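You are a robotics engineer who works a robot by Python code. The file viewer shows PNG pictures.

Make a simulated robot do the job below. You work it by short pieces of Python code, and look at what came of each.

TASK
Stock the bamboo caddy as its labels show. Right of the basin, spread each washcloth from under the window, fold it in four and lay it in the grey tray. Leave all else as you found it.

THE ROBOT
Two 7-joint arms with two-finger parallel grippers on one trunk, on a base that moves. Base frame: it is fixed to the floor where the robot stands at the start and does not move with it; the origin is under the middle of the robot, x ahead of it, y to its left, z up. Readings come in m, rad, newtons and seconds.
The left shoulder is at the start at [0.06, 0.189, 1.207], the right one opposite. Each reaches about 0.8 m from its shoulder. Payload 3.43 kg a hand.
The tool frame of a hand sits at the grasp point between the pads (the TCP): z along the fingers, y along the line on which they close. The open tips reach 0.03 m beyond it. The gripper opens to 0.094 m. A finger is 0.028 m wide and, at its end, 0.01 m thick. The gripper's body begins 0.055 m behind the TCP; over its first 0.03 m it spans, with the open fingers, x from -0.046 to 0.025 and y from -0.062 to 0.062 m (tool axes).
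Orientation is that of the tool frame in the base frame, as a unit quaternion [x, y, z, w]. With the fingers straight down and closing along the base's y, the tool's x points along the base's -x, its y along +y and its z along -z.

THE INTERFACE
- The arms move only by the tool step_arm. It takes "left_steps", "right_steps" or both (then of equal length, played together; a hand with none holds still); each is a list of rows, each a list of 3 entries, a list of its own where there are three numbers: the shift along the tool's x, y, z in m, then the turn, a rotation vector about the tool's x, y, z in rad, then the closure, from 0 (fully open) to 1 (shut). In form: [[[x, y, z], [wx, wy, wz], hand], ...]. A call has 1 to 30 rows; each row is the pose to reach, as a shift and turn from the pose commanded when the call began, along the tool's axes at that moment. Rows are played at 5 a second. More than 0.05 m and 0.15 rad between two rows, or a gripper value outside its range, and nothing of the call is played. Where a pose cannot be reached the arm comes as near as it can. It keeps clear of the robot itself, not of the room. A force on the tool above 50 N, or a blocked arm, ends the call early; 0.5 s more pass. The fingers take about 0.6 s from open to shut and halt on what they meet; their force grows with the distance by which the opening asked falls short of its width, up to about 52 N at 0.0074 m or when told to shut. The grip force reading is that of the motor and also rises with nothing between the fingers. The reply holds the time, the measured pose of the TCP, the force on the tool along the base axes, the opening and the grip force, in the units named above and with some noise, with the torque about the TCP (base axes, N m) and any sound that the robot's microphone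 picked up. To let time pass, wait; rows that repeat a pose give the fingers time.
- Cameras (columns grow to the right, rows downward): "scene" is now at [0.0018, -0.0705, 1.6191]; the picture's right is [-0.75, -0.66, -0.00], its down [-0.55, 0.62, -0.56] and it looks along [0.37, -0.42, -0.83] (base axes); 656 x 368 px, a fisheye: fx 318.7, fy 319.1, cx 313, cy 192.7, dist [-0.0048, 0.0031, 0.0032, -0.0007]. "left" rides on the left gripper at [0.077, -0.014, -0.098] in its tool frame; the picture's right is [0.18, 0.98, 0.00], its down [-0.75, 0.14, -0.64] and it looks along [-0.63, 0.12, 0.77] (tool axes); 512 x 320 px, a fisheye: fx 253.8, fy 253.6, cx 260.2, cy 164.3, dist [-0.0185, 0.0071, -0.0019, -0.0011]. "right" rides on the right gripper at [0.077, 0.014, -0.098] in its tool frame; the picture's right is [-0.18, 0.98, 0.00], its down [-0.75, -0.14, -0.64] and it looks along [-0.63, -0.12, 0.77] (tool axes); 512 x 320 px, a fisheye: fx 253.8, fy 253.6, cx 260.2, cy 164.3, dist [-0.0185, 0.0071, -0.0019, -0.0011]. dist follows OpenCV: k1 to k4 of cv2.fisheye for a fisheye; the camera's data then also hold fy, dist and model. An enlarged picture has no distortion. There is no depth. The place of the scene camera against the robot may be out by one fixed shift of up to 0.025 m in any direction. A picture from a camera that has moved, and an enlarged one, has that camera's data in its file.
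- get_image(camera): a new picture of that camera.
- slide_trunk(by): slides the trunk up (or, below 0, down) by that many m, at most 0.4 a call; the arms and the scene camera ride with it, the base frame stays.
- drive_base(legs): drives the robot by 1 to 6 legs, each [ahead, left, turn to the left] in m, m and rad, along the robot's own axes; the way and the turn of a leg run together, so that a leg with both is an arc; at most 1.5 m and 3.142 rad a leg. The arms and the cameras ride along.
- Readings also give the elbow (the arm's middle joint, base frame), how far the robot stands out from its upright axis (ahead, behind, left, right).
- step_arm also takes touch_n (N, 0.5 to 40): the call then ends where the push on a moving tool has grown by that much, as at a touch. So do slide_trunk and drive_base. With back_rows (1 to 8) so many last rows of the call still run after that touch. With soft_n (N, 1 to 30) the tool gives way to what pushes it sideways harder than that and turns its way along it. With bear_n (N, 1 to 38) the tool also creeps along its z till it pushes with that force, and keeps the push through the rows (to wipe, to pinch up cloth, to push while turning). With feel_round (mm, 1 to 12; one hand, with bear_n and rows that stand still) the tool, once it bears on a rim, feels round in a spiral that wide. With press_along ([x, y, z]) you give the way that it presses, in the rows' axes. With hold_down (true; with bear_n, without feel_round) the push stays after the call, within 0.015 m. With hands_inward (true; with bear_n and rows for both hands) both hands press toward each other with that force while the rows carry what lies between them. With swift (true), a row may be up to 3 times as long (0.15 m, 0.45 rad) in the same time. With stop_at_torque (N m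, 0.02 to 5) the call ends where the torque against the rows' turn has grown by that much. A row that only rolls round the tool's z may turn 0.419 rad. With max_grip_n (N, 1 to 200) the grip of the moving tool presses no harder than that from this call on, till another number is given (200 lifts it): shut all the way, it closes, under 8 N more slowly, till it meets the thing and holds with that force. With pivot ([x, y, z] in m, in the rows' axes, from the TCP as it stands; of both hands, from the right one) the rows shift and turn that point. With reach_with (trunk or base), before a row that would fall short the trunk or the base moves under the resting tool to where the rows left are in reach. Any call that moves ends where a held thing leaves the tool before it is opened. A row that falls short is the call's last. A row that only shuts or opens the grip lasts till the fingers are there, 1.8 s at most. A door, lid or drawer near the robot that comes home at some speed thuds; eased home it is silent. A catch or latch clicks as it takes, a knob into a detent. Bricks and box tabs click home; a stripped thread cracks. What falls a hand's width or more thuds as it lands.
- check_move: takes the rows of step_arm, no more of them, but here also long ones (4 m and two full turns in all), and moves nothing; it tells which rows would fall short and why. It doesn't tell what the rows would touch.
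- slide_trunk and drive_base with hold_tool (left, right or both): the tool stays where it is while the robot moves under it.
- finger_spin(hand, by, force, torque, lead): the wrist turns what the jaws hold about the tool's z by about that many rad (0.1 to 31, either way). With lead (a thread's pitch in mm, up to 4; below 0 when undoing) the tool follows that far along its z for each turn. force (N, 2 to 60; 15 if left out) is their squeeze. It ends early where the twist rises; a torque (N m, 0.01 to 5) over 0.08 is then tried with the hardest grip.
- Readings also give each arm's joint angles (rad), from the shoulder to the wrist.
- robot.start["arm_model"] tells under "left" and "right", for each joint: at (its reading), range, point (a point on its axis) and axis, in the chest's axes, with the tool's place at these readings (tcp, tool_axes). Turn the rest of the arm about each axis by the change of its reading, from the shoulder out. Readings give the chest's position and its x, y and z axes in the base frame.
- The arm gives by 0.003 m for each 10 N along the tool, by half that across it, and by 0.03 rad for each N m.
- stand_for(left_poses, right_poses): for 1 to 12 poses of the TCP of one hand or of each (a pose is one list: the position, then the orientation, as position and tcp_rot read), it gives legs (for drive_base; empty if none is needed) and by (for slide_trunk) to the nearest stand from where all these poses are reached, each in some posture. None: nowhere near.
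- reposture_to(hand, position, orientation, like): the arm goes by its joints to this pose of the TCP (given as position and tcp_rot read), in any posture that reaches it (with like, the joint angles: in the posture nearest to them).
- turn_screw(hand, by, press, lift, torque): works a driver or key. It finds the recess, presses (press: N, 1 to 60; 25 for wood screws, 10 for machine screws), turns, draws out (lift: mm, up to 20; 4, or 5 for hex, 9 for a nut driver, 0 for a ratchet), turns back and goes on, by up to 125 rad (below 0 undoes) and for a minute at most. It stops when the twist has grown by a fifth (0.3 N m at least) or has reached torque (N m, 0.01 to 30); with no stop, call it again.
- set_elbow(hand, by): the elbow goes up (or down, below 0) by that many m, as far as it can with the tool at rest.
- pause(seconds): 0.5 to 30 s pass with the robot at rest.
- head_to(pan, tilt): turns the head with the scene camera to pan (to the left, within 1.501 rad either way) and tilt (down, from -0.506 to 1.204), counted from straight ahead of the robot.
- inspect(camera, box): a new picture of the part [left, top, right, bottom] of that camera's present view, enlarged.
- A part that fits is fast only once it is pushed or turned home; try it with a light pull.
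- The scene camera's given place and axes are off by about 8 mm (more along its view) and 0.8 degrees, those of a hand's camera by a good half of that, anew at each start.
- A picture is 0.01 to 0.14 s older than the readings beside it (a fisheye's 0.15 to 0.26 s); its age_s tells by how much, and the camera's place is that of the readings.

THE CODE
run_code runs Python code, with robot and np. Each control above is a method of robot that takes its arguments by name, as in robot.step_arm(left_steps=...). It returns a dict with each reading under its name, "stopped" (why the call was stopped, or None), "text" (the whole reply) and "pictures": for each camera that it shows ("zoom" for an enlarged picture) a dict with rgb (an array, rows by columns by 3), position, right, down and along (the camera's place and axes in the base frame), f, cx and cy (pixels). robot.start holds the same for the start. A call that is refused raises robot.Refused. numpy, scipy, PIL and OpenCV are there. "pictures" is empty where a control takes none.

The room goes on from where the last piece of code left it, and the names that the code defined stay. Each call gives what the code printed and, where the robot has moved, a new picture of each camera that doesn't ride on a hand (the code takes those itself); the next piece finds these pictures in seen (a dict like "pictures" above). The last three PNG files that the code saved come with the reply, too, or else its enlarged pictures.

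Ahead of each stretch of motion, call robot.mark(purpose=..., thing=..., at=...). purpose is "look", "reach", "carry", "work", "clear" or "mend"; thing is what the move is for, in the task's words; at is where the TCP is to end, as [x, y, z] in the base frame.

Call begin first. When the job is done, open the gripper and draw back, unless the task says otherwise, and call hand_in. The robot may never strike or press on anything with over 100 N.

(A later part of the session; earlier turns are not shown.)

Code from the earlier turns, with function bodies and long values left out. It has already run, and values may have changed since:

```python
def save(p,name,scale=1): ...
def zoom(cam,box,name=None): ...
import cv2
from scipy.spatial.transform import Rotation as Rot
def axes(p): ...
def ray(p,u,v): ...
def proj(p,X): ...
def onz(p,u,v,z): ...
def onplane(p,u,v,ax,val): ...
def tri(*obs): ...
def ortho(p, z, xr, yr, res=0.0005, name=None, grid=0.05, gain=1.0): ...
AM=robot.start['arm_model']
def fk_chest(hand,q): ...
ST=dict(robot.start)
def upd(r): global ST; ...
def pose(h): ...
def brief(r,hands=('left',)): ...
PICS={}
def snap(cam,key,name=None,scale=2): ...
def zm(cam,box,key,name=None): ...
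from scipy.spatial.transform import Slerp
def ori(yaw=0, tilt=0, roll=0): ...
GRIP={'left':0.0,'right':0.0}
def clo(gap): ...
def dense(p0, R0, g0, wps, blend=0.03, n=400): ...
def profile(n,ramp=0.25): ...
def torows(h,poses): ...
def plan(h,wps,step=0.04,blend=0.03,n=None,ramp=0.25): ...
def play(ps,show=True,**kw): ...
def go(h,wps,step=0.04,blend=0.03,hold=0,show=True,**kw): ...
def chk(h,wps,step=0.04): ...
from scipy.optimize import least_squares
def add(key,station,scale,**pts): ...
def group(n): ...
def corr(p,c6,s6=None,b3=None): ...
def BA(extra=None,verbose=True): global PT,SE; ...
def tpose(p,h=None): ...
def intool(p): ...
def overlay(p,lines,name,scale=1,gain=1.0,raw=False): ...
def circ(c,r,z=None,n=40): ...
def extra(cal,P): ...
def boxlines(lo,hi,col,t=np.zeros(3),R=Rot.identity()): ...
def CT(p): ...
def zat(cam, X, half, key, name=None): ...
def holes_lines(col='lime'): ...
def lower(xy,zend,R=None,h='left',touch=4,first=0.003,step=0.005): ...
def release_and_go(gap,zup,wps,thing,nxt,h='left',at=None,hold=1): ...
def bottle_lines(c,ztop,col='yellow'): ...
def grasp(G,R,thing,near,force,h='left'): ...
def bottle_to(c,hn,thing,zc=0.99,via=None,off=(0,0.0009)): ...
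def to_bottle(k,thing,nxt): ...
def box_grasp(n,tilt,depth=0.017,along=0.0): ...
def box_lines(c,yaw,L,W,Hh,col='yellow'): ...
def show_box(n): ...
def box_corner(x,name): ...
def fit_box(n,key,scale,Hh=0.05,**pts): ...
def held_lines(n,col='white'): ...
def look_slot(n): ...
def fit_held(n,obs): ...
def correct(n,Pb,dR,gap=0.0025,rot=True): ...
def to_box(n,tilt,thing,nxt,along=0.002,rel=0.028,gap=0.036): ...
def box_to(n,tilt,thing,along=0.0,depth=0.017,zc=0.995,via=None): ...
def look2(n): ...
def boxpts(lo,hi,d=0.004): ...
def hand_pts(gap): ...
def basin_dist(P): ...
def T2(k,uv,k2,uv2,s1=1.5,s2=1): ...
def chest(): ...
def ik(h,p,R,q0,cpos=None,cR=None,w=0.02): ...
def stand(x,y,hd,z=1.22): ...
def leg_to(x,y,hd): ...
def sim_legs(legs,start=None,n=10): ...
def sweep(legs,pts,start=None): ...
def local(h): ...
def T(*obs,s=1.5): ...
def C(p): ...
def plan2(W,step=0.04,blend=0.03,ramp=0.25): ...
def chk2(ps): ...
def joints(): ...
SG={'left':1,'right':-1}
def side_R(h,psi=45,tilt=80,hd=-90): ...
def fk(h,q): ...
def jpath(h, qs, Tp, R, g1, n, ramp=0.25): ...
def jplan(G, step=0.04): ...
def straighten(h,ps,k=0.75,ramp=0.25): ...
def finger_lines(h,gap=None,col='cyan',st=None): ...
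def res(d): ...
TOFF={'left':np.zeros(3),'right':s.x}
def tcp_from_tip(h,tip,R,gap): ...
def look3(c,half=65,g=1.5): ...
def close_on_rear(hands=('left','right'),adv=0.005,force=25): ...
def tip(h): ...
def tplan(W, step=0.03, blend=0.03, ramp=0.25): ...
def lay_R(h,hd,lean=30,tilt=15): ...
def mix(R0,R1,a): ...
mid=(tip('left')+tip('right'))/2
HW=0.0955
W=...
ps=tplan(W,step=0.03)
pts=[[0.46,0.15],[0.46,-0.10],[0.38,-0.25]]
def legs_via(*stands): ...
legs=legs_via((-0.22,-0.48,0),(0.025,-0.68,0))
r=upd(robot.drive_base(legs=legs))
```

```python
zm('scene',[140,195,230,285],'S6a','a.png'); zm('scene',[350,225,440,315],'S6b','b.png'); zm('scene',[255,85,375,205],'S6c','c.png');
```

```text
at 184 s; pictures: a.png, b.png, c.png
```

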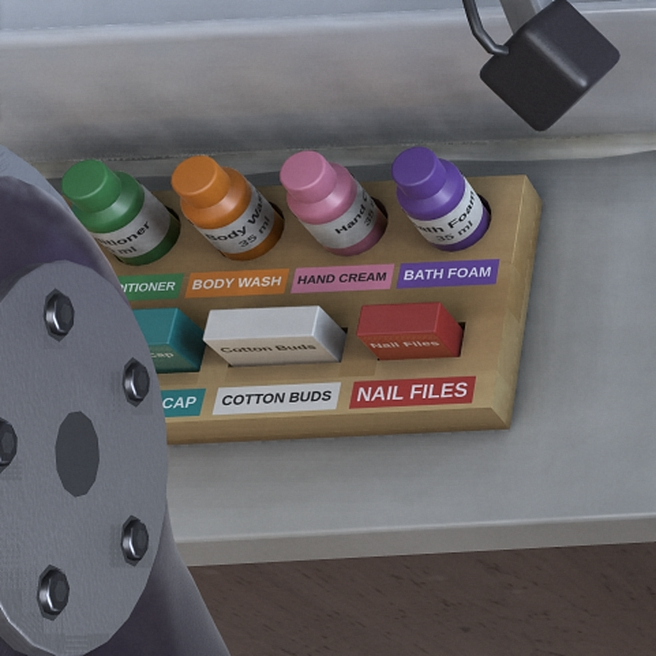

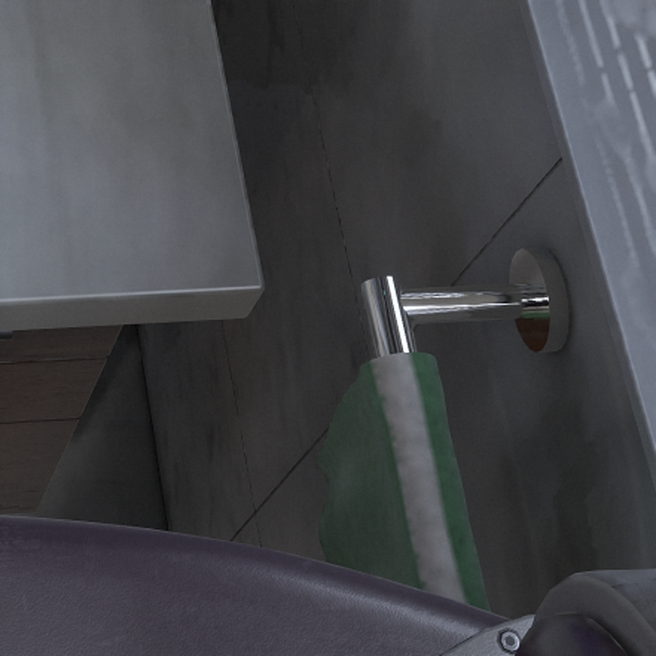

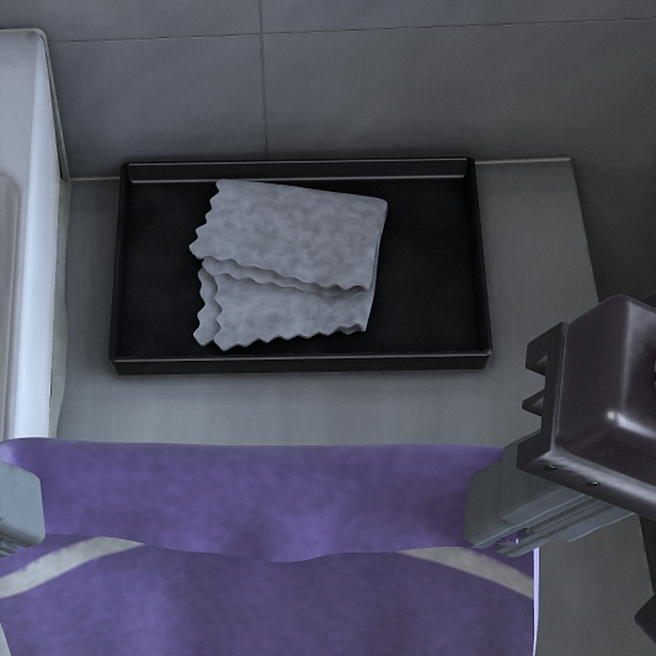

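```python
ZT=0.778
LM={'cad_FR':PT['cad_FR'],'cad_BR':PT['cad_BR'],'cnt_B':np.array([0.927,-0.944,0.78])}
XF=np.zeros(3)
def Rm(p): return Rot.from_euler('z',XF[2]).apply(p)+[XF[0],XF[1],0]
def Ri(p): return Rot.from_euler('z',-XF[2]).apply(np.array(p)-[XF[0],XF[1],0])
def HD(): return float(np.degrees(XF[2]))
def loc(obs,s=1):
    global XF
    A=np.array([LM[n] for n,k,u,v in obs]); Bq=np.array([onz(C(k),u/s,v/s,LM[n][2]) for n,k,u,v in obs])
    def res(x): return ((Rot.from_euler('z',x[2]).apply(A)+[x[0],x[1],0])-Bq)[:,:2].ravel()
    so=least_squares(res,np.zeros(3)); XF=so.x; print('XF',XF,'deg',HD(),'res',so.fun)
loc([('cad_FR','S6a',490,408),('cad_BR','S6a',525,175),('cnt_B','S6c',570,159)])
cc=Ri(onz(C('S6b'),263,288,ZT)); print('corner',cc,'edge',Ri(onz(C('S6b'),5,301,ZT)),Ri(onz(C('S6a'),190,540,ZT)),Ri(onz(C('S6a'),650,516,ZT)))
print('black tray',Ri(onz(C('S6c'),117,375,ZT)),Ri(onz(C('S6c'),485,369,ZT)),'basin foot',Ri(onz(C('S6c'),58,400,ZT)),'rim',Ri(onz(C('S6c'),45,35,0.907)))
print('rail end',Ri(onz(C('S6b'),378,283,0.835)),'rose',Ri(onz(C('S6b'),532,300,0.835)),'sill',Ri(onz(C('S6b'),590,250,0.897)))
print('robot in room',Ri([*ST['robot x, y, heading'][:2],0]),np.degrees(ST['robot x, y, heading'][2])-HD(),'tips',Ri(tip('left')),Ri(tip('right')))
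zat('left',tip('left')+[0.04,-0.1,-0.15],110,'cl','a.png'); zat('right',tip('right')+[0.04,0.1,-0.15],110,'cr','b.png'); zat('scene',(tip('left')+tip('right'))/2+[0,0,-0.05],70,'cs','c.png');
```

```text
XF [-0.0157  0.0165  0.0368] deg 2.110717037688419 res [ 0.0005  0.0001 -0.0003 -0.0003 -0.0002  0.0002]
corner [ 0.3158 -0.9396  0.778 ] edge [ 0.317  -0.8289  0.778 ] [ 0.3214 -0.2884  0.778 ] [ 0.3194 -0.4985  0.778 ]
black tray [ 0.7512 -0.6222  0.778 ] [ 0.7403 -0.8621  0.778 ] basin foot [ 0.7329 -0.5843  0.778 ] rim [ 0.9286 -0.5893  0.907 ]
rail end [ 0.2968 -0.9705  0.835 ] rose [ 0.2861 -1.0298  0.835 ] sill [ 0.2845 -1.0312  0.897 ]
robot in room [ 0.0109 -0.7097  0.    ] -2.9701537303846535 tips [ 0.4262 -0.6139  1.0854] [ 0.414  -0.8047  1.085 ]
at 184 s; pictures: a.png, b.png, c.png
```

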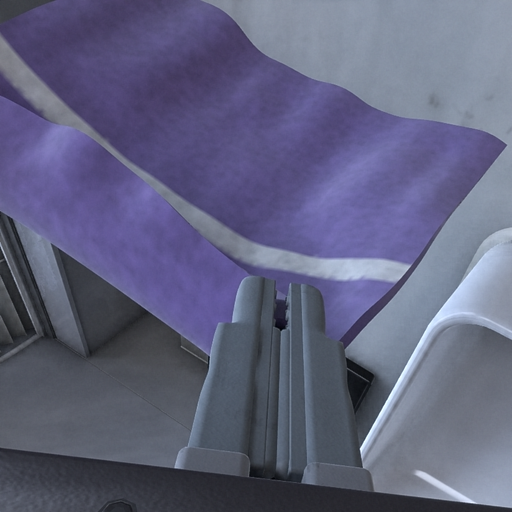

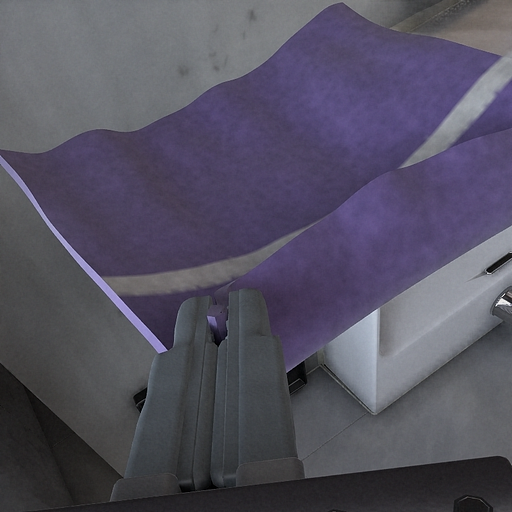

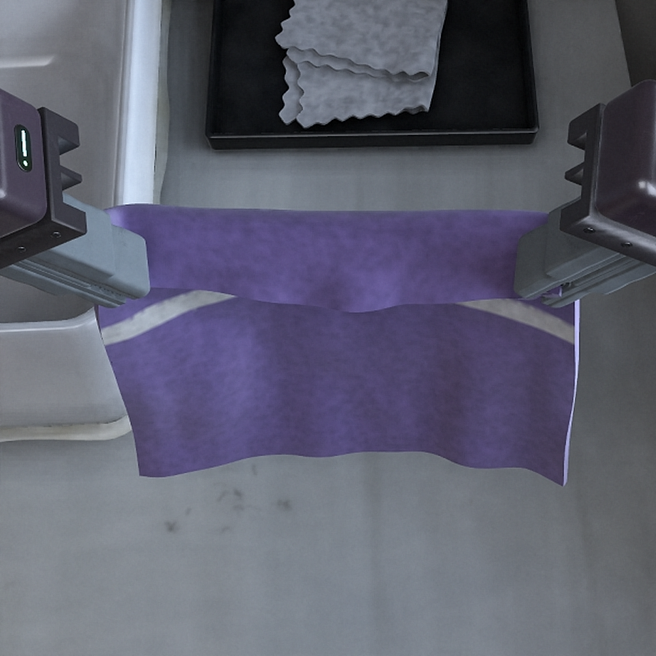

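```python
LM['cnt_F']=np.array([0.316,-0.940,ZT])
bl=T(('cs',139,475),('cl',507,145),('cr',342,3),s=1); br=T(('cs',566,486),('cr',0,152),s=1); print(Ri(bl[0]),bl[1],Ri(br[0]),br[1],np.linalg.norm(bl[0]-br[0]))
def wrist_pts():
    a=np.linspace(0,2*np.pi,16,endpoint=False); return np.concatenate([np.c_[0.04*np.cos(a),0.04*np.sin(a),0*a+z] for z in np.arange(-0.245,-0.1,0.015)])
def box_dist(P,lo,hi): return np.linalg.norm(np.maximum(np.maximum(np.array(lo)-P,P-np.array(hi)),0),axis=1)
def basin_dist(P):
    r=0.025; dx=np.maximum(0.513+r-P[:,0],0); dy=np.maximum(np.maximum(P[:,1]-(-0.090-r),(-0.589+r)-P[:,1]),0)
    dh=np.maximum(np.hypot(dx,dy)-r,0); dz=np.maximum(P[:,2]-0.908,0); return np.hypot(dh,dz)
def clear(h,p,R,gap=0.01):
    P=Ri(p+R.apply(np.r_[hand_pts(gap),wrist_pts()]+TOFF[h])); body=P[np.r_[hand_pts(gap),wrist_pts()][:,2]<-0.05]
    d=dict(basin=basin_dist(P).min(),sill=box_dist(P,[-2,-1.2,0],[2,-1.028,0.90]).min(),blind=box_dist(P,[-2,-1.3,0],[2,-1.09,2.5]).min(),caddy=box_dist(P,[0.36,-0.432,0.7],[0.49,-0.165,0.87]).min(),
      tray=box_dist(P,[0.74,-0.87,0.7],[0.93,-0.61,0.80]).min(),rail=box_dist(P,[-0.57,-1.04,0.825],[0.30,-0.96,0.848]).min(),top=box_dist(body,[0.315,-0.944,0],[0.93,0.25,ZT]).min())
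    return d
def report(ps,gap=0.01):
    for h,v in ps.items():
        D=[clear(h,p,R,gap) for p,R,g in v]; print(h,{k:round(float(min(d[k] for d in D)),3) for k in D[0]})
def lay_plan(YC=-0.755,XN=0.355,lean=26):
    W={}
    for h in SG:
        R=lay_R(h,HD(),lean,15); y=YC+SG[h]*HW
        W[h]=[(Rm([0.53,y,1.045]),R),(Rm([XN+0.215,y,1.0]),R),(Rm([XN+0.17,y,0.93]),R),(Rm([XN+0.05,y,0.825]),R),(Rm([XN+0.012,y,0.797]),R)]
    return W
ps=tplan(lay_plan(),step=0.025); report(ps); chk2(ps);
```

```text
[ 0.4262 -0.5943  0.8875] [0.0017, 0.0003, 0.002] [ 0.4039 -0.8305  0.8925] [0.0047, 0.0047] 0.23730343479697097
left {'basin': 0.046, 'sill': 0.35, 'blind': 0.412, 'caddy': 0.124, 'tray': 0.233, 'rail': 0.287, 'top': 0.059}
right {'basin': 0.245, 'sill': 0.071, 'blind': 0.09, 'caddy': 0.4, 'tray': 0.234, 'rail': 0.029, 'top': 0.059}
20 rows: every row is in reach
at 184 s; pictures: scene
```

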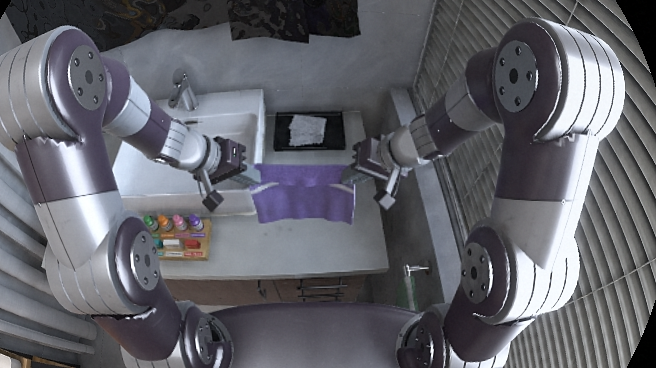

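```python
def lay_plan(YC=-0.752,XN=0.362,lean=27):
    W={}
    for h in SG:
        R=lay_R(h,HD(),lean,15); y=YC+SG[h]*HW
        W[h]=[(Rm([XN+0.16,y,1.06]),R),(Rm([XN+0.275,y,0.995]),R),(Rm([XN+0.18,y,0.955]),R),(Rm([XN+0.10,y,0.89]),R),(Rm([XN+0.032,y,0.818]),R),(Rm([XN,y,0.799]),R)]
    return W
ps=tplan(lay_plan(),step=0.026,ramp=0.2); report(ps); r=chk2(ps)
if 'every row' in r['text']:
    robot.mark(purpose='work',thing='spread the purple washcloth',at=[float(v) for v in ps['left'][-1][0]])
    play(ps); joints(); look3(Rm([0.46,-0.755,0.78]),70,1.3)
```

```text
left {'basin': 0.052, 'sill': 0.353, 'blind': 0.415, 'caddy': 0.12, 'tray': 0.209, 'rail': 0.291, 'top': 0.06}
right {'basin': 0.243, 'sill': 0.072, 'blind': 0.089, 'caddy': 0.397, 'tray': 0.208, 'rail': 0.028, 'top': 0.06}
23 rows: every row is in reach
t=188.9 stopped=None
 left: p=[ 0.3633 -0.6161  0.8195] q=[-0.047  0.964 -0.228  0.13 ] F=[0.0, -0.6, -0.5] M=[-0.05, -0.06, -0.03] gap=0.0027 gf=26.2
 right: p=[ 0.3764 -0.8256  0.821 ] q=[0.011 0.964 0.234 0.124] F=[-0.3, 0.4, -0.2] M=[0.05, -0.02, -0.06] gap=0.0043 gf=22.6
  | left joints allow a turn about the tool's z of: [4.014, -2.269] | right joints allow a turn about the tool's z of: [2.269, -4.363]
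qL [-0.082, 0.92, 0.761, 1.803, -0.6, -0.787, 0.721] qR [0.119, 0.873, 0.806, 1.691, -0.906, -0.651, 0.733] chest [0.0237, -0.694, 1.2189]
at 189 s; pictures: scene, a.png, b.png, c.png
```

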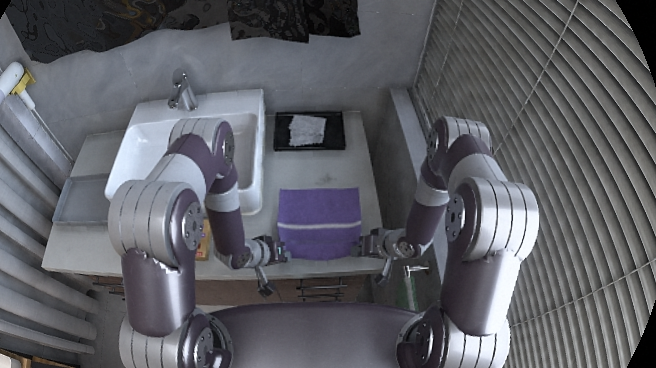

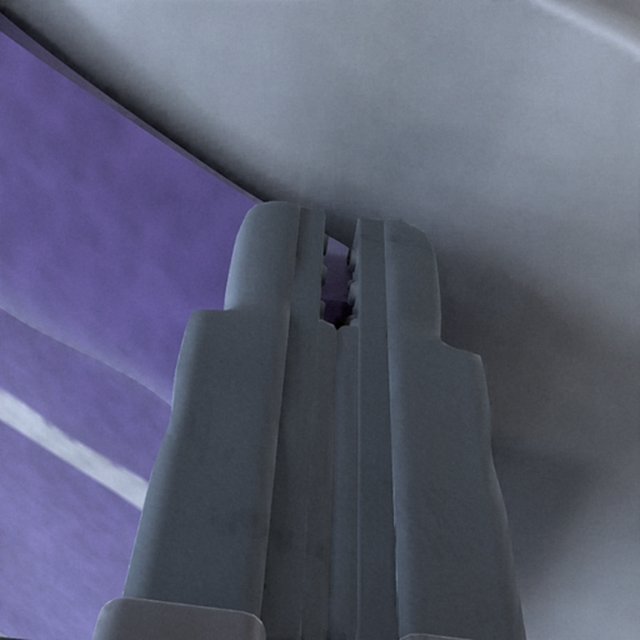

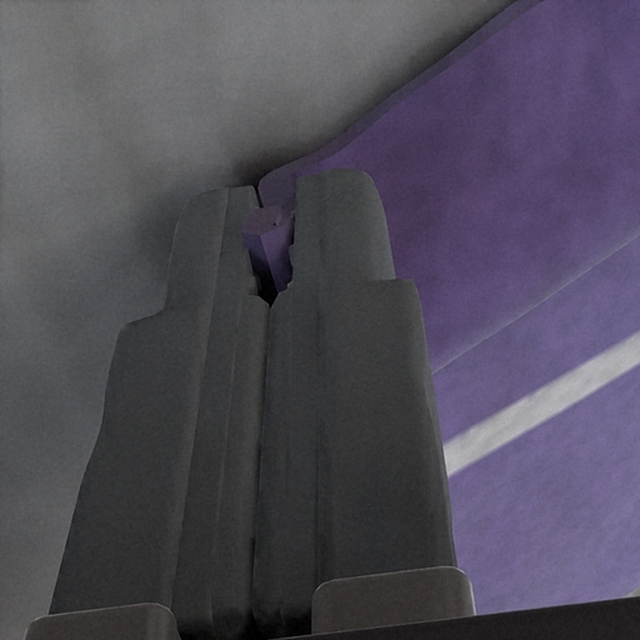

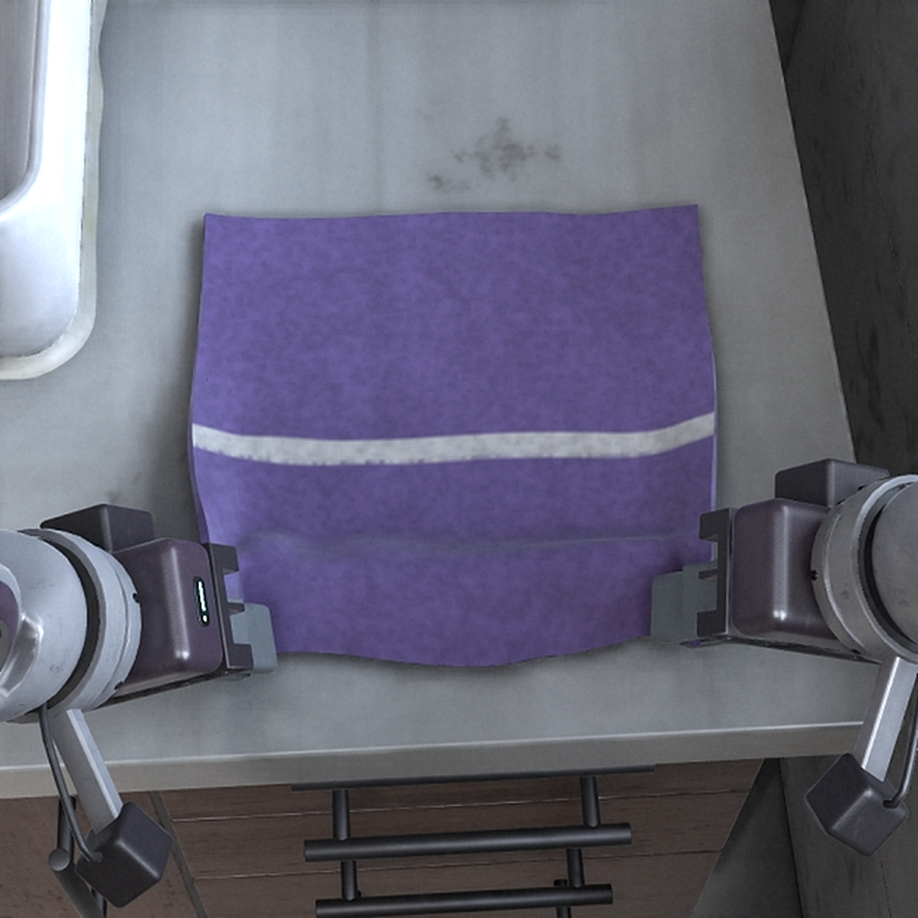

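```python
def top(key='top',name='c.png',xr=(0.30,0.66),yr=(-0.95,-0.56),z=None,half=72,ctr=None,grid=0.05):
    ctr=ctr if ctr is not None else [(xr[0]+xr[1])/2,(yr[0]+yr[1])/2,ZT]
    zat('scene',Rm(ctr),half,key); q=C(key)
    q['position']=Ri(q['position']); Rz=Rot.from_euler('z',-XF[2])
    for k in('right','down','along'): q[k]=Rz.apply(q[k])
    PICS[key+'_room']=q
    return ortho(q,z or ZT+0.003,xr,yr,0.0005,name,grid,1.3)
def let_go(pull=0.01,out=0.012,gap=0.03):
    ps={}
    for h in SG:
        t,R=pose(h); d=lambda v:Rot.from_euler('z',XF[2]).apply(v); s_=SG[h]
        ps[h]=[(t+d([-pull*0.6,0,0]),R,1.0),(t+d([-pull,0,0]),R,1.0),(t+d([-pull,s_*out*0.2,0.003]),R,clo(gap*0.6)),(t+d([-pull,s_*out*0.6,0.005]),R,clo(gap)),(t+d([-pull,s_*out*1.3,0.008]),R,clo(gap)),(t+d([-pull,s_*(out*1.3+0.008),0.022]),R,clo(gap)),(t+d([-pull,s_*(out*1.3+0.012),0.045]),R,clo(gap)),(t+d([-pull+0.005,s_*(out*1.3+0.012),0.07]),R,clo(gap))]
    return ps
ps=let_go(); report(ps,0.03)
robot.mark(purpose='clear',thing='purple washcloth',at=[float(v) for v in ps['left'][-1][0]])
play(ps); top(); save(PICS['top'],'a.png',1.4)
```

```text
left {'basin': 0.135, 'sill': 0.344, 'blind': 0.406, 'caddy': 0.107, 'tray': 0.366, 'rail': 0.28, 'top': 0.06}
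right {'basin': 0.283, 'sill': 0.052, 'blind': 0.061, 'caddy': 0.389, 'tray': 0.368, 'rail': 0.016, 'top': 0.06}
t=191.2 stopped=None
 left: p=[ 0.3578 -0.589   0.8895] q=[-0.048  0.964 -0.228  0.129] F=[-0.2, -0.3, -0.3] M=[0.0, -0.05, 0.04] gap=0.0296 gf=0.1
 right: p=[ 0.3735 -0.8532  0.891 ] q=[0.013 0.965 0.233 0.123] F=[-0.3, 0.0, -0.2] M=[0.02, -0.06, -0.02] gap=0.0304 gf=0.0
  | left joints allow a turn about the tool's z of: [4.189, -2.269] | right joints allow a turn about the tool's z of: [2.269, -4.538]
at 191 s; pictures: scene, c.png, a.png
```

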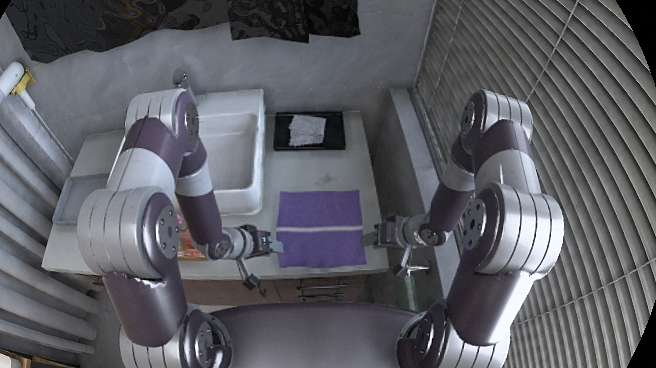

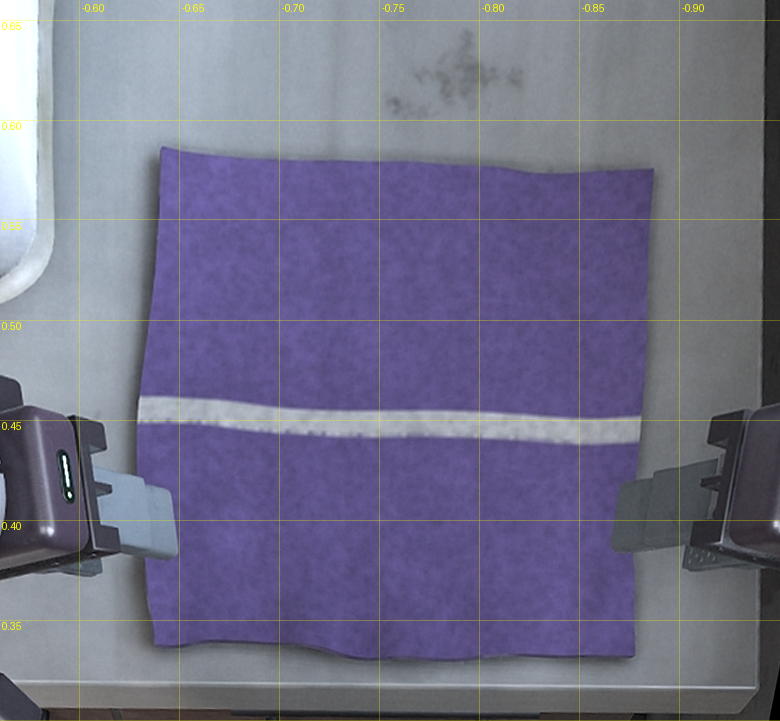

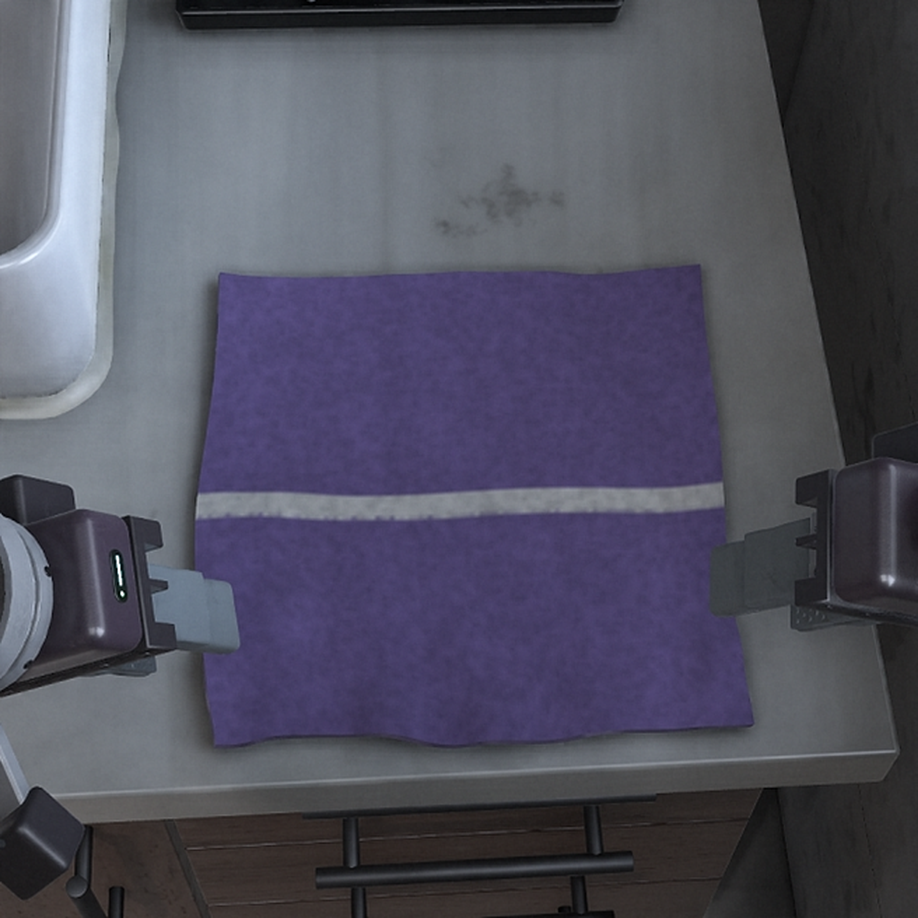

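```python
def cloth_mask(im,col):
    hsv=cv2.cvtColor(im,cv2.COLOR_RGB2HSV).astype(int); H,S,V=hsv[...,0],hsv[...,1],hsv[...,2]
    lo,hi={'purple':(118,140),'orange':(5,22),'green':(55,85)}[col]
    return ((H>=lo)&(H<=hi)&(S>75)&(V>35)).astype(np.uint8)
def cloth_corners(im,col,xr=(0.30,0.66),yr=(-0.95,-0.56)):
    m=cv2.morphologyEx(cloth_mask(im,col),cv2.MORPH_OPEN,np.ones((3,3))); v,u=np.nonzero(m); P=np.c_[xr[1]-v*0.0005,yr[1]-u*0.0005]
    return {k:P[np.argmax(P@np.array(d))] for k,d in dict(FL=(1,1),FR=(1,-1),NL=(-1,1),NR=(-1,-1)).items()}
im=top(name=None); K=cloth_corners(im,'purple'); print(K)
GP=np.array([0,0,0.031])
G1=0.036
def far_pinch(K,yawR=90):
    out={}
    for h,k,yw in(('left','FL',90),('right','FR',yawR)):
        c=K[k]; out[h]=(np.array([c[0]-0.007-G1/2,c[1]-SG[h]*0.014,ZT+0.004]),ori(HD()+yw,0))
    return out
for yawR in (90,-90):
    FP=far_pinch(K,yawR)
    W={h:[(Rm(p+[-0.05,0,0.07]),mix(pose(h)[1],R,0.8),clo(G1)),(Rm(p+[0,0,0.03]),R),(Rm(p+[0,0,0.008]),R)] for h,(p,R) in FP.items()}
    ps=tplan(W,step=0.035); report(ps,G1); chk2(ps)
```

```text
{'FL': array([ 0.5865, -0.641 ]), 'FR': array([ 0.575, -0.886]), 'NL': array([ 0.3375, -0.638 ]), 'NR': array([ 0.3325, -0.8765])}
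left {'basin': 0.018, 'sill': 0.273, 'blind': 0.334, 'caddy': 0.124, 'tray': 0.146, 'rail': 0.28, 'top': 0.095}
right {'basin': 0.237, 'sill': 0.049, 'blind': 0.062, 'caddy': 0.395, 'tray': 0.158, 'rail': 0.064, 'top': 0.095}
18 rows: left hand would fall short: row 12, 13, 14, 15, 16, 17, 18 (row 12: the arm can't take that pose from this posture; short by 0.012 m and 0.087 rad; another posture of the arm reaches the last pose; with reach_with the robot looks for a place from which the rows are in reach)
right hand would fall short: row 14, 15, 16, 17, 18 (row 14: joint 5 at its end (1 is at the shoulder); short by 0.013 m and 0.087 rad; another posture of the arm reaches the last pose; with reach_with the robot looks for a place from which the rows are in reach)
left {'basin': 0.019, 'sill': 0.273, 'blind': 0.333, 'caddy': 0.124, 'tray': 0.146, 'rail': 0.28, 'top': 0.095}
right {'basin': 0.183, 'sill': 0.071, 'blind': 0.065, 'caddy': 0.342, 'tray': 0.158, 'rail': 0.063, 'top': 0.095}
17 rows: left hand would fall short: row 11, 12, 13, 14, 15, 16, 17 (row 11: the arm can't take that pose from this posture; short by 0.006 m and 0.052 rad; another posture of the arm reaches the last pose; with reach_with the robot looks for a place from which the rows are in reach)
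right hand would fall short: row 11, 12, 13, 14, 15, 16, 17 (row 11: joint 7 at its end (1 is at the shoulder); short by 0.004 m and 0.035 rad; another posture of the arm reaches the last pose; with reach_with the robot looks for a place from which the rows are in reach)
at 191 s; pictures: scene, 349_zoom.png
```

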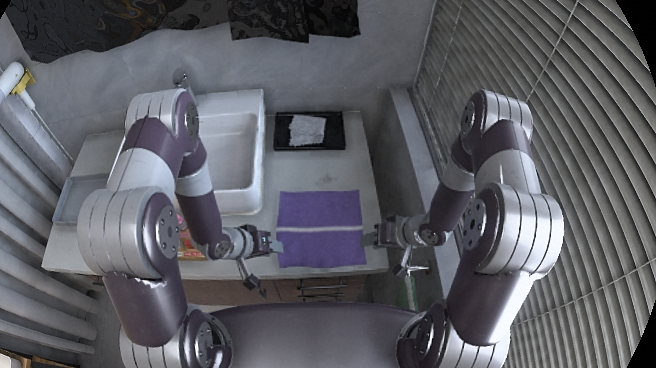

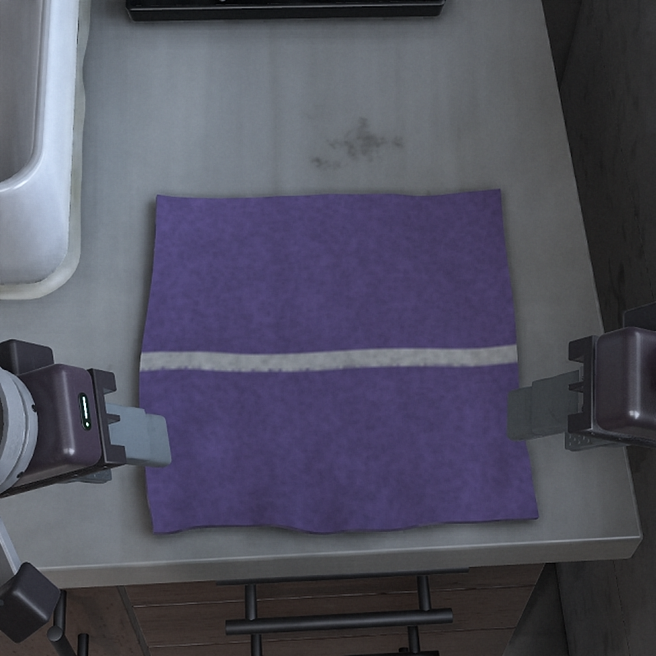

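```python
def tcp_of(h,p,R): return np.array(p)-R.apply(GP+TOFF[h])
def ik_best(h,Tp,R,seeds):
    best=None
    for s_ in seeds:
        q,e,er=ik(h,Tp,R,np.array(s_,float))
        c=e*1000+er*100+0.1*np.abs(q-np.array(ST[h+'_joint angles']))[4:].sum()+0.3*abs(q[4])
        if best is None or c<best[0]: best=(c,q,e,er)
    return best[1]
SEEDS=[[0,0.9,0.6,1.0,0,0.7,j7] for j7 in(-2,0,2)]
for yawR in (90,-90):
    FP=far_pinch(K,yawR); G={}
    for h,(p,R) in FP.items():
        Tp=tcp_of(h,Rm(p+[0,0,0.018]),R); q=ik_best(h,Tp,R,SEEDS); print(h,q.round(2),ST[h+'_joint angles']); G[h]=([q],Tp,R,clo(G1))
    ps=jplan(G); report(ps,G1); chk2(ps)
    for h in SG: print(h,[np.round(Ri(p+R.apply(GP)),2).tolist() for p,R,g in ps[h]][::2])
```

```text
left [-0.21  1.19  0.5   0.79 -0.    0.67  1.84] [0.04, 0.674, 0.724, 2.039, -0.714, -0.724, 0.719]
right [-0.13  1.15  0.54  0.83  0.    0.63 -1.5 ] [0.229, 0.658, 0.719, 1.923, -1.077, -0.593, 0.817]
left {'basin': 0.0, 'sill': 0.273, 'blind': 0.335, 'caddy': 0.09, 'tray': 0.148, 'rail': 0.309, 'top': 0.087}
right {'basin': 0.237, 'sill': 0.0, 'blind': 0.043, 'caddy': 0.395, 'tray': 0.159, 'rail': 0.049, 'top': 0.097}
17 rows: every row is in reach
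left [[0.37, -0.63, 0.86], [0.4, -0.61, 0.83], [0.44, -0.6, 0.81], [0.48, -0.59, 0.8], [0.51, -0.59, 0.79], [0.53, -0.6, 0.79], [0.55, -0.62, 0.79], [0.56, -0.64, 0.8], [0.56, -0.65, 0.8]]
right [[0.37, -0.87, 0.86], [0.39, -0.89, 0.84], [0.43, -0.92, 0.83], [0.46, -0.94, 0.81], [0.49, -0.95, 0.8], [0.52, -0.94, 0.8], [0.53, -0.92, 0.8], [0.54, -0.89, 0.8], [0.55, -0.87, 0.8]]
left [-0.21  1.19  0.5   0.79 -0.    0.67  1.84] [0.04, 0.674, 0.724, 2.039, -0.714, -0.724, 0.719]
right [-0.1   1.17  0.52  0.81  0.    0.65  1.62] [0.229, 0.658, 0.719, 1.923, -1.077, -0.593, 0.817]
left {'basin': 0.0, 'sill': 0.273, 'blind': 0.335, 'caddy': 0.09, 'tray': 0.148, 'rail': 0.31, 'top': 0.087}
right {'basin': 0.183, 'sill': 0.019, 'blind': 0.063, 'caddy': 0.343, 'tray': 0.159, 'rail': 0.057, 'top': 0.096}
15 rows: every row is in reach
left [[0.37, -0.63, 0.86], [0.41, -0.61, 0.83], [0.45, -0.59, 0.81], [0.49, -0.59, 0.8], [0.52, -0.59, 0.79], [0.54, -0.61, 0.79], [0.56, -0.64, 0.8], [0.56, -0.65, 0.8]]
right [[0.37, -0.88, 0.86], [0.41, -0.91, 0.84], [0.45, -0.94, 0.82], [0.49, -0.95, 0.81], [0.51, -0.95, 0.8], [0.53, -0.94, 0.8], [0.55, -0.9, 0.8], [0.55, -0.88, 0.8]]
at 191 s; pictures: scene
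```

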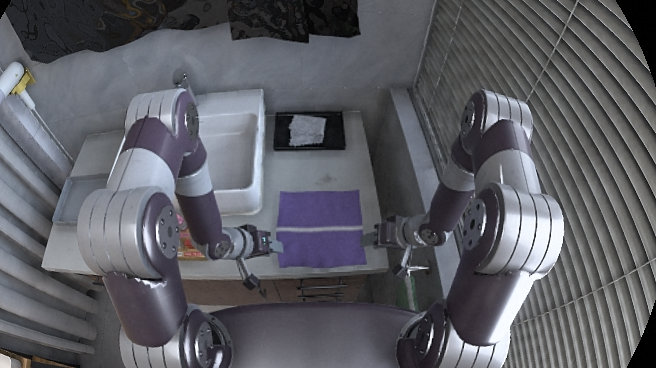

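```python
def wpath(h,wps,R1,q1,g1,n,ramp=0.25,blend=0.04,wend=0.85):
    # the tip follows wps; the wrist's joints go evenly to q1's; gives Cartesian rows
    q0=np.array(ST[h+'_joint angles']); p0,R0=pose(h); off=GP+TOFF[h]; rg=np.array(AM[h]['range'])
    f,L=dense(tip(h),Rot.identity(),0,[(w,) for w in wps],blend)
    U=np.linspace(0,1,41); Ps=[];Rs=[]
    r0=(R0*fk(h,q0)[1].inv()).as_rotvec(); r1=(R1*fk(h,q1)[1].inv()).as_rotvec()
    for u in U:
        p=f(u*L)[0]; a=min(1,u/wend); qi=q0+(q1-q0)*u; qi[4:]=(q0+(q1-q0)*a)[4:]
        def res(x):
            t,Rr,_=fk(h,np.r_[x,qi[4:]]); return np.r_[(t+Rr.apply(off)-p)*30,x-qi[:4],2*(x[1:].sum()-qi[1:4].sum())]
        x=least_squares(res,np.clip(qi[:4],rg[:4,0]+.03,rg[:4,1]-.03),bounds=(rg[:4,0]+.02,rg[:4,1]-.02)).x
        Ps.append(p); Rs.append(Rot.from_rotvec(r0*(1-u)+r1*u)*fk(h,np.r_[x,qi[4:]])[1])
    e0=(R0*Rs[0].inv()).as_rotvec(); e1=(R1*Rs[-1].inv()).as_rotvec()
    Rs=[Rot.from_rotvec(e0*(1-u)+e1*u)*Rr for u,Rr in zip(U,Rs)]
    d=np.r_[0,np.cumsum([max(np.linalg.norm(Ps[i+1]-Ps[i]),(Rs[i].inv()*Rs[i+1]).magnitude()/3) for i in range(40)])]
    sl=Slerp(U,Rot.concatenate(Rs))
    def rows(n):
        out=[]
        for v in profile(n,ramp):
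            u=float(np.clip(np.interp(v*d[-1],d,U),0,1)); Rr=sl(u); out.append((f(u*L)[0]-Rr.apply(off),Rr,GRIP[h]+(g1-GRIP[h])*min(1,v*1.3)))
        return out
    return rows,d[-1]
def wplan(G,step=0.04,**kw):
    # G: hand -> (tip way points, R, q, closure)
    F={h:wpath(h,*g,None,**kw) for h,g in G.items()}; L=max(v[1] for v in F.values()); n=int(np.ceil(L/step))
    while np.max(np.diff(np.r_[0,profile(n)]))*L>min(step*1.15,0.043): n+=1
    return {h:v[0](n) for h,v in F.items()}
FP=far_pinch(K,-90); G={}
for h,(p,R) in FP.items():
    e=Rm(p+[0,0,0.016]); q=ik_best(h,tcp_of(h,e,R),R,SEEDS); G[h]=([Rm(p+[-0.09,-SG[h]*0.02,0.06]),e],R,q,clo(G1))
ps=wplan(G); report(ps,G1); r=chk2(ps)
def hands_apart(ps,gap=0.03):
    from scipy.spatial import cKDTree
    P=np.r_[hand_pts(gap),wrist_pts()]
    return round(min(cKDTree(a[0]+a[1].apply(P)).query(b[0]+b[1].apply(P))[0].min() for a,b in zip(ps['left'],ps['right'])),3)
print(hands_apart(ps))
```

```text
left {'basin': 0.02, 'sill': 0.252, 'blind': 0.311, 'caddy': 0.128, 'tray': 0.148, 'rail': 0.244, 'top': 0.103}
right {'basin': 0.164, 'sill': 0.074, 'blind': 0.071, 'caddy': 0.319, 'tray': 0.159, 'rail': 0.066, 'top': 0.103}
17 rows: every row is in reach
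0.0
at 191 s; pictures: scene
```

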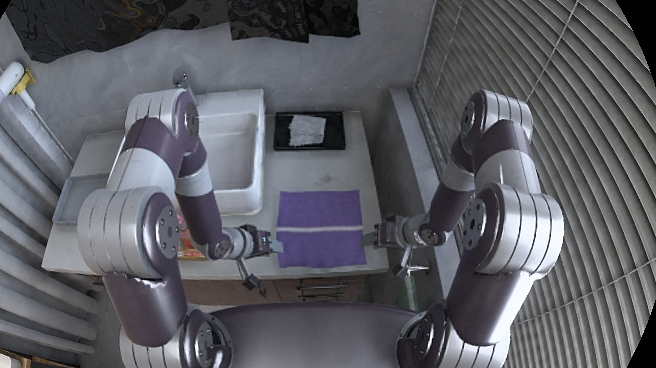

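```python
FP=far_pinch(K,90); G={}
for h,(p,R) in FP.items():
    e=Rm(p+[0,0,0.016]); q=ik_best(h,tcp_of(h,e,R),R,SEEDS); G[h]=([Rm(p+[-0.09,-SG[h]*0.012,0.06]),e],R,q,clo(G1))
ps=wplan(G); report(ps,G1); r=chk2(ps); print(hands_apart(ps))
def foldR(R,a): return Rot.from_rotvec(np.radians(a)*np.array([np.sin(XF[2]),-np.cos(XF[2]),0]))*R
for a in (25,35):
    print(a,foldR(FP['right'][1],a).apply([0,0,1]))
    report({h:[(tcp_of(h,Rm([0.372,FP[h][0][1]+0.005,0.797]),foldR(FP[h][1],a)),foldR(FP[h][1],a),0)] for h in SG},0.03)
if 'every row' in r['text'] and hands_apart(ps)>0.02:
    robot.mark(purpose='reach',thing='purple washcloth, far corners',at=[float(v) for v in ps['left'][-1][0]])
    play(ps); joints()
    zat('scene',Rm([0.55,-0.76,0.8]),72,'cs'); overlay('cs',finger_lines('left')+finger_lines('right'),'c.png',1.4,1.3)
    for h,k,n in(('left','cl','a.png'),('right','cr','b.png')):
        zat(h,tip(h),70,k); overlay(k,[],n,1.25,1.4)
```

```text
left {'basin': 0.02, 'sill': 0.257, 'blind': 0.316, 'caddy': 0.127, 'tray': 0.148, 'rail': 0.25, 'top': 0.103}
right {'basin': 0.226, 'sill': 0.057, 'blind': 0.065, 'caddy': 0.375, 'tray': 0.159, 'rail': 0.064, 'top': 0.103}
18 rows: every row is in reach
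0.036
25 [ 0.4223  0.0156 -0.9063]
left {'basin': 0.135, 'sill': 0.278, 'blind': 0.34, 'caddy': 0.173, 'tray': 0.345, 'rail': 0.213, 'top': 0.08}
right {'basin': 0.286, 'sill': 0.061, 'blind': 0.123, 'caddy': 0.389, 'tray': 0.345, 'rail': 0.035, 'top': 0.08}
35 [ 0.5732  0.0211 -0.8192]
left {'basin': 0.137, 'sill': 0.278, 'blind': 0.34, 'caddy': 0.173, 'tray': 0.347, 'rail': 0.211, 'top': 0.069}
right {'basin': 0.295, 'sill': 0.061, 'blind': 0.123, 'caddy': 0.389, 'tray': 0.347, 'rail': 0.02, 'top': 0.069}
t=195.2 stopped=None
 left: p=[ 0.5695 -0.6163  0.8297] q=[ 0.719 -0.695  0.     0.   ] F=[-0.3, 0.0, -0.3] M=[-0.01, -0.04, 0.0] gap=0.0359 gf=0.0
 right: p=[ 0.5633 -0.8295  0.8277] q=[ 0.721 -0.693 -0.002  0.   ] F=[-0.7, -0.2, 0.0] M=[0.03, -0.09, 0.0] gap=0.0363 gf=0.1
  | left joints allow a turn about the tool's z of: [4.712, -1.047] | right joints allow a turn about the tool's z of: [4.538, -1.396]
qL [-0.208, 1.19, 0.463, 0.836, -0.002, 0.649, 1.831] qR [-0.127, 1.494, -0.262, 1.382, 0.007, 0.525, -1.506] chest [0.0251, -0.694, 1.2188]
at 195 s; pictures: scene, c.png, a.png, b.png
```

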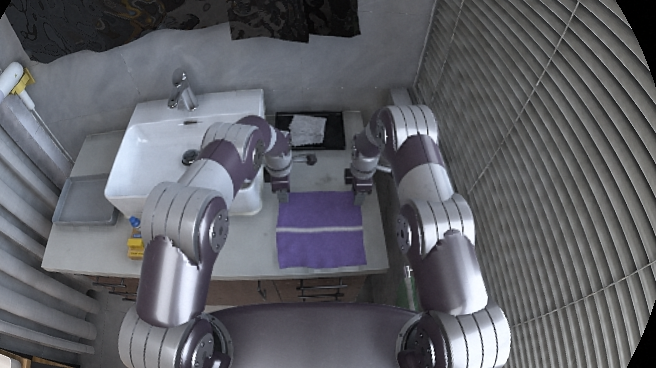

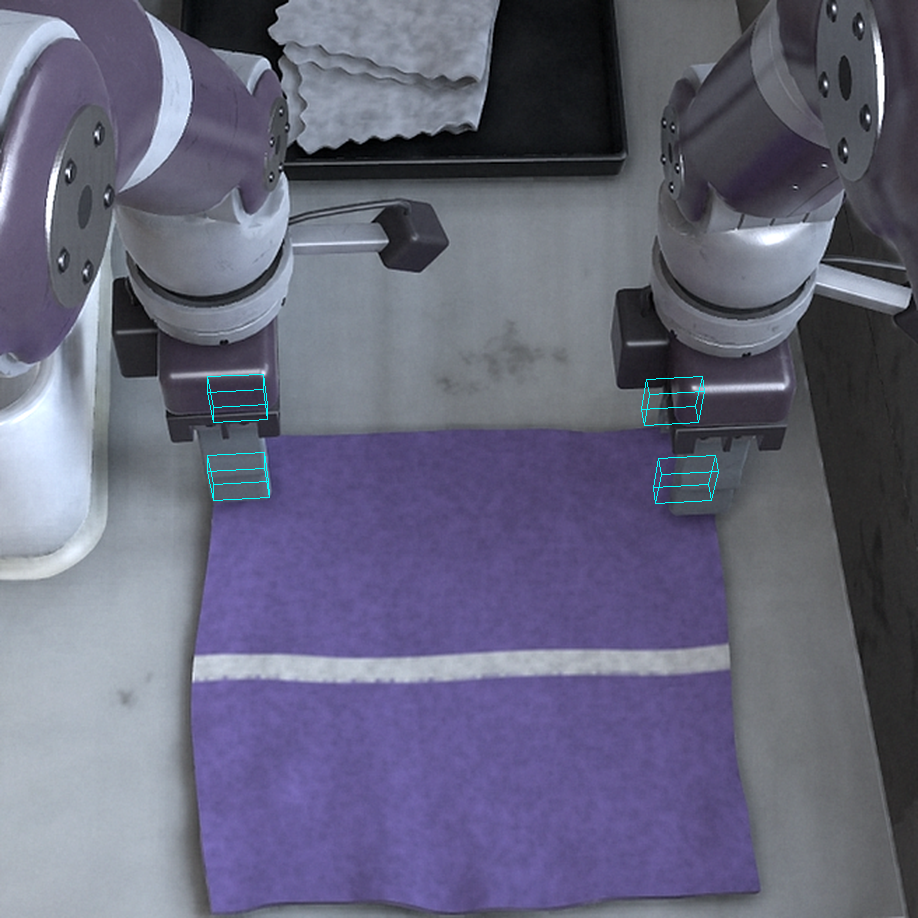

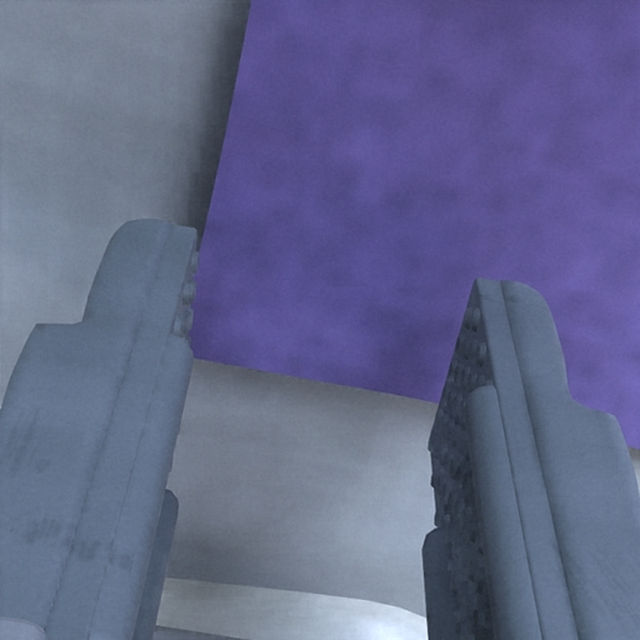

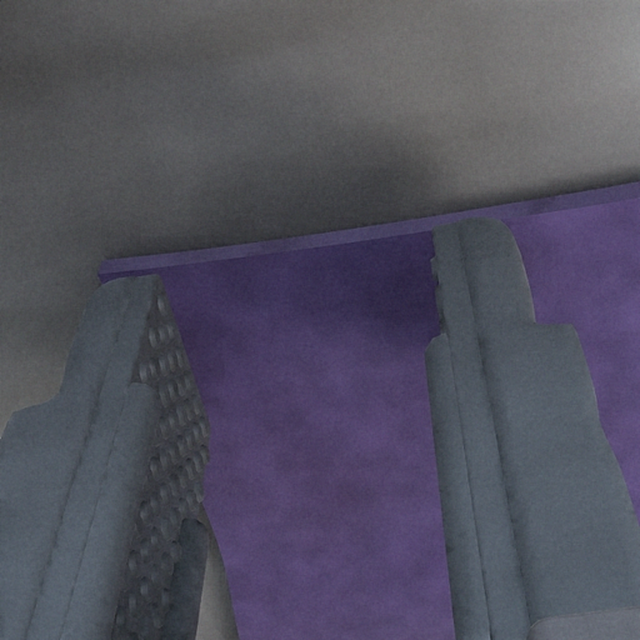

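```python
def in_hand(h,k,uv,s,z=ZT+0.004):
    X=onz(C(k),(uv[0]+.5)/s-.5,(uv[1]+.5)/s-.5,z); t,R=tpose(PICS[k]); return R.inv().apply(X-t)-TOFF[h],Ri(X)
for uv in((249,2),(200,270),(195,358),(432,402)): print('L',in_hand('left','cl',uv,1.25))
for uv in((100,275),(430,232),(638,198)): print('R',in_hand('right','cr',uv,1.25))
print(Ri(tip('left')),Ri(tip('right')))
overlay('cr',[(np.array(L)+pose('right')[1].apply(TOFF['right']),c) for L,c in finger_lines('right')],'b.png',1.25,1.4)
```

```text
L (array([ 0.0371, -0.0164,  0.0477]), array([ 0.5778, -0.6911,  0.782 ]))
L (array([-0.0013, -0.0191,  0.0477]), array([ 0.5805, -0.6527,  0.782 ]))
L (array([-0.0167, -0.0184,  0.0477]), array([ 0.5799, -0.6372,  0.782 ]))
L (array([-0.0178,  0.0207,  0.0477]), array([ 0.5408, -0.636 ,  0.782 ]))
R (array([ 0.0076, -0.0326,  0.047 ]), array([ 0.5826, -0.879 ,  0.782 ]))
R (array([0.0049, 0.0171, 0.0471]), array([ 0.5328, -0.8765,  0.782 ]))
R (array([0.0044, 0.0471, 0.0472]), array([ 0.5029, -0.8761,  0.782 ]))
[ 0.5615 -0.6539  0.7987] [ 0.55   -0.8716  0.7981]
at 195 s; pictures: b.png
```

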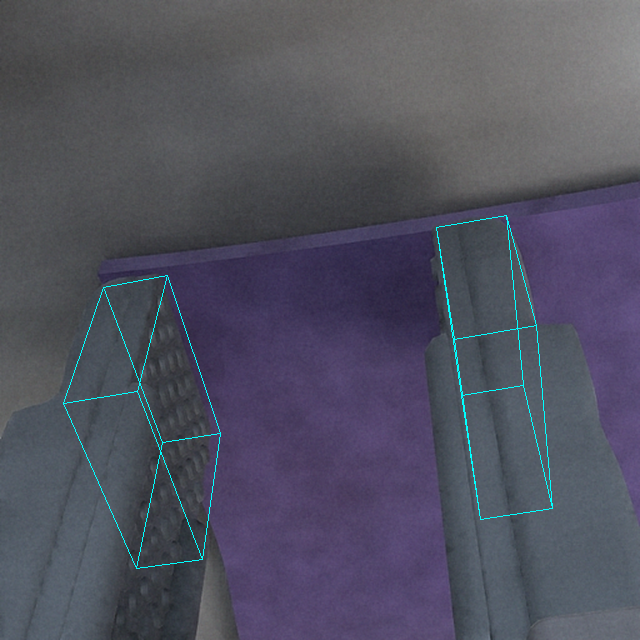

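```python
def rvec(v): return Rot.from_euler('z',XF[2]).apply(v)
def settle(D,dz):
    ps={}
    for h,d in D.items():
        t,R=pose(h); d=rvec([d[0],d[1],0]); ps[h]=[(t+d*0.7+[0,0,-dz*0.35],R,GRIP[h]),(t+d+[0,0,-dz*0.75],R,GRIP[h]),(t+d+[0,0,-dz],R,GRIP[h])]
    return play(ps,touch_n=4)
def pinch(shift,force=7,grip=30,nclose=6,still=3,gend=0.008):
    # shift: hand -> room direction in which the hand moves by half the closing way (keeps one finger still)
    ps={}
    for h,d in shift.items():
        t,R=pose(h); g0=ST[h+'_finger_gap']; rows=[(t,R,GRIP[h])]*still
        for a in np.linspace(0,1,nclose+1)[1:]:
            g=g0+(gend-g0)*a; rows.append((t+rvec(d)*(g0-g)/2,R,clo(g)))
        rows.append((rows[-1][0],R,1.0)); ps[h]=rows
    return play(ps,bear_n=force,max_grip_n=grip)
robot.mark(purpose='reach',thing='purple washcloth, far corners',at=[float(v) for v in pose('left')[0]-[0.006,0,0.016]])
settle({'left':(-0.006,0.001),'right':(0.007,0.007)},0.012)
pinch({'left':[-1,0,0],'right':[-1,0,0]})
def look3(c,half=65,g=1.4):
    for h,k in(('left','cl'),('right','cr')): zat(h,tip(h),60,k)
    zat('scene',c,half,'cs')
    for k,n in(('cl','a.png'),('cr','b.png'),('cs','c.png')): overlay(k,[],n,1.0 if k!='cs' else 1.25,g)
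print(Ri(tip('left')),Ri(tip('right'))); look3(Rm([0.48,-0.76,0.79]),70)
```

```text
t=196.7 stopped=stopped in row 3 (right hand): the force on the tool changed by as much as was asked; the commanded pose now lies on the row's line, as far along as the tool got
 left: p=[ 0.5632 -0.6159  0.8194] q=[ 0.719 -0.695  0.001 -0.001] F=[-0.5, -0.2, 0.1] M=[0.02, -0.08, 0.0] gap=0.0359 gf=0.0
 right: p=[ 0.5699 -0.8223  0.8191] q=[ 0.721 -0.693 -0.002 -0.001] F=[-0.6, -0.3, 2.1] M=[-0.02, -0.04, 0.0] gap=0.0363 gf=0.1
  | left joints allow a turn about the tool's z of: [4.712, -1.047] | right joints allow a turn about the tool's z of: [4.363, -1.396] | stopped in row 3 (right hand): the force on the tool changed by as much as was asked; the commanded pose now lies on the row's line, as far along as the tool got
t=198.9 stopped=None
 left: p=[ 0.5513 -0.6165  0.815 ] q=[ 0.72  -0.694  0.006 -0.003] F=[1.4, -0.9, 6.3] M=[-0.02, -0.07, 0.0] gap=0.0043 gf=23.1
 right: p=[ 0.557  -0.8223  0.8181] q=[ 0.721 -0.693  0.001 -0.005] F=[1.9, 0.3, 6.9] M=[0.01, -0.04, -0.03] gap=0.0043 gf=26.6
  | left joints allow a turn about the tool's z of: [4.712, -1.047] | right joints allow a turn about the tool's z of: [4.363, -1.396]
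[ 0.5437 -0.6536  0.784 ] [ 0.5443 -0.8641  0.7885]
at 199 s; pictures: scene, a.png, b.png, c.png
```

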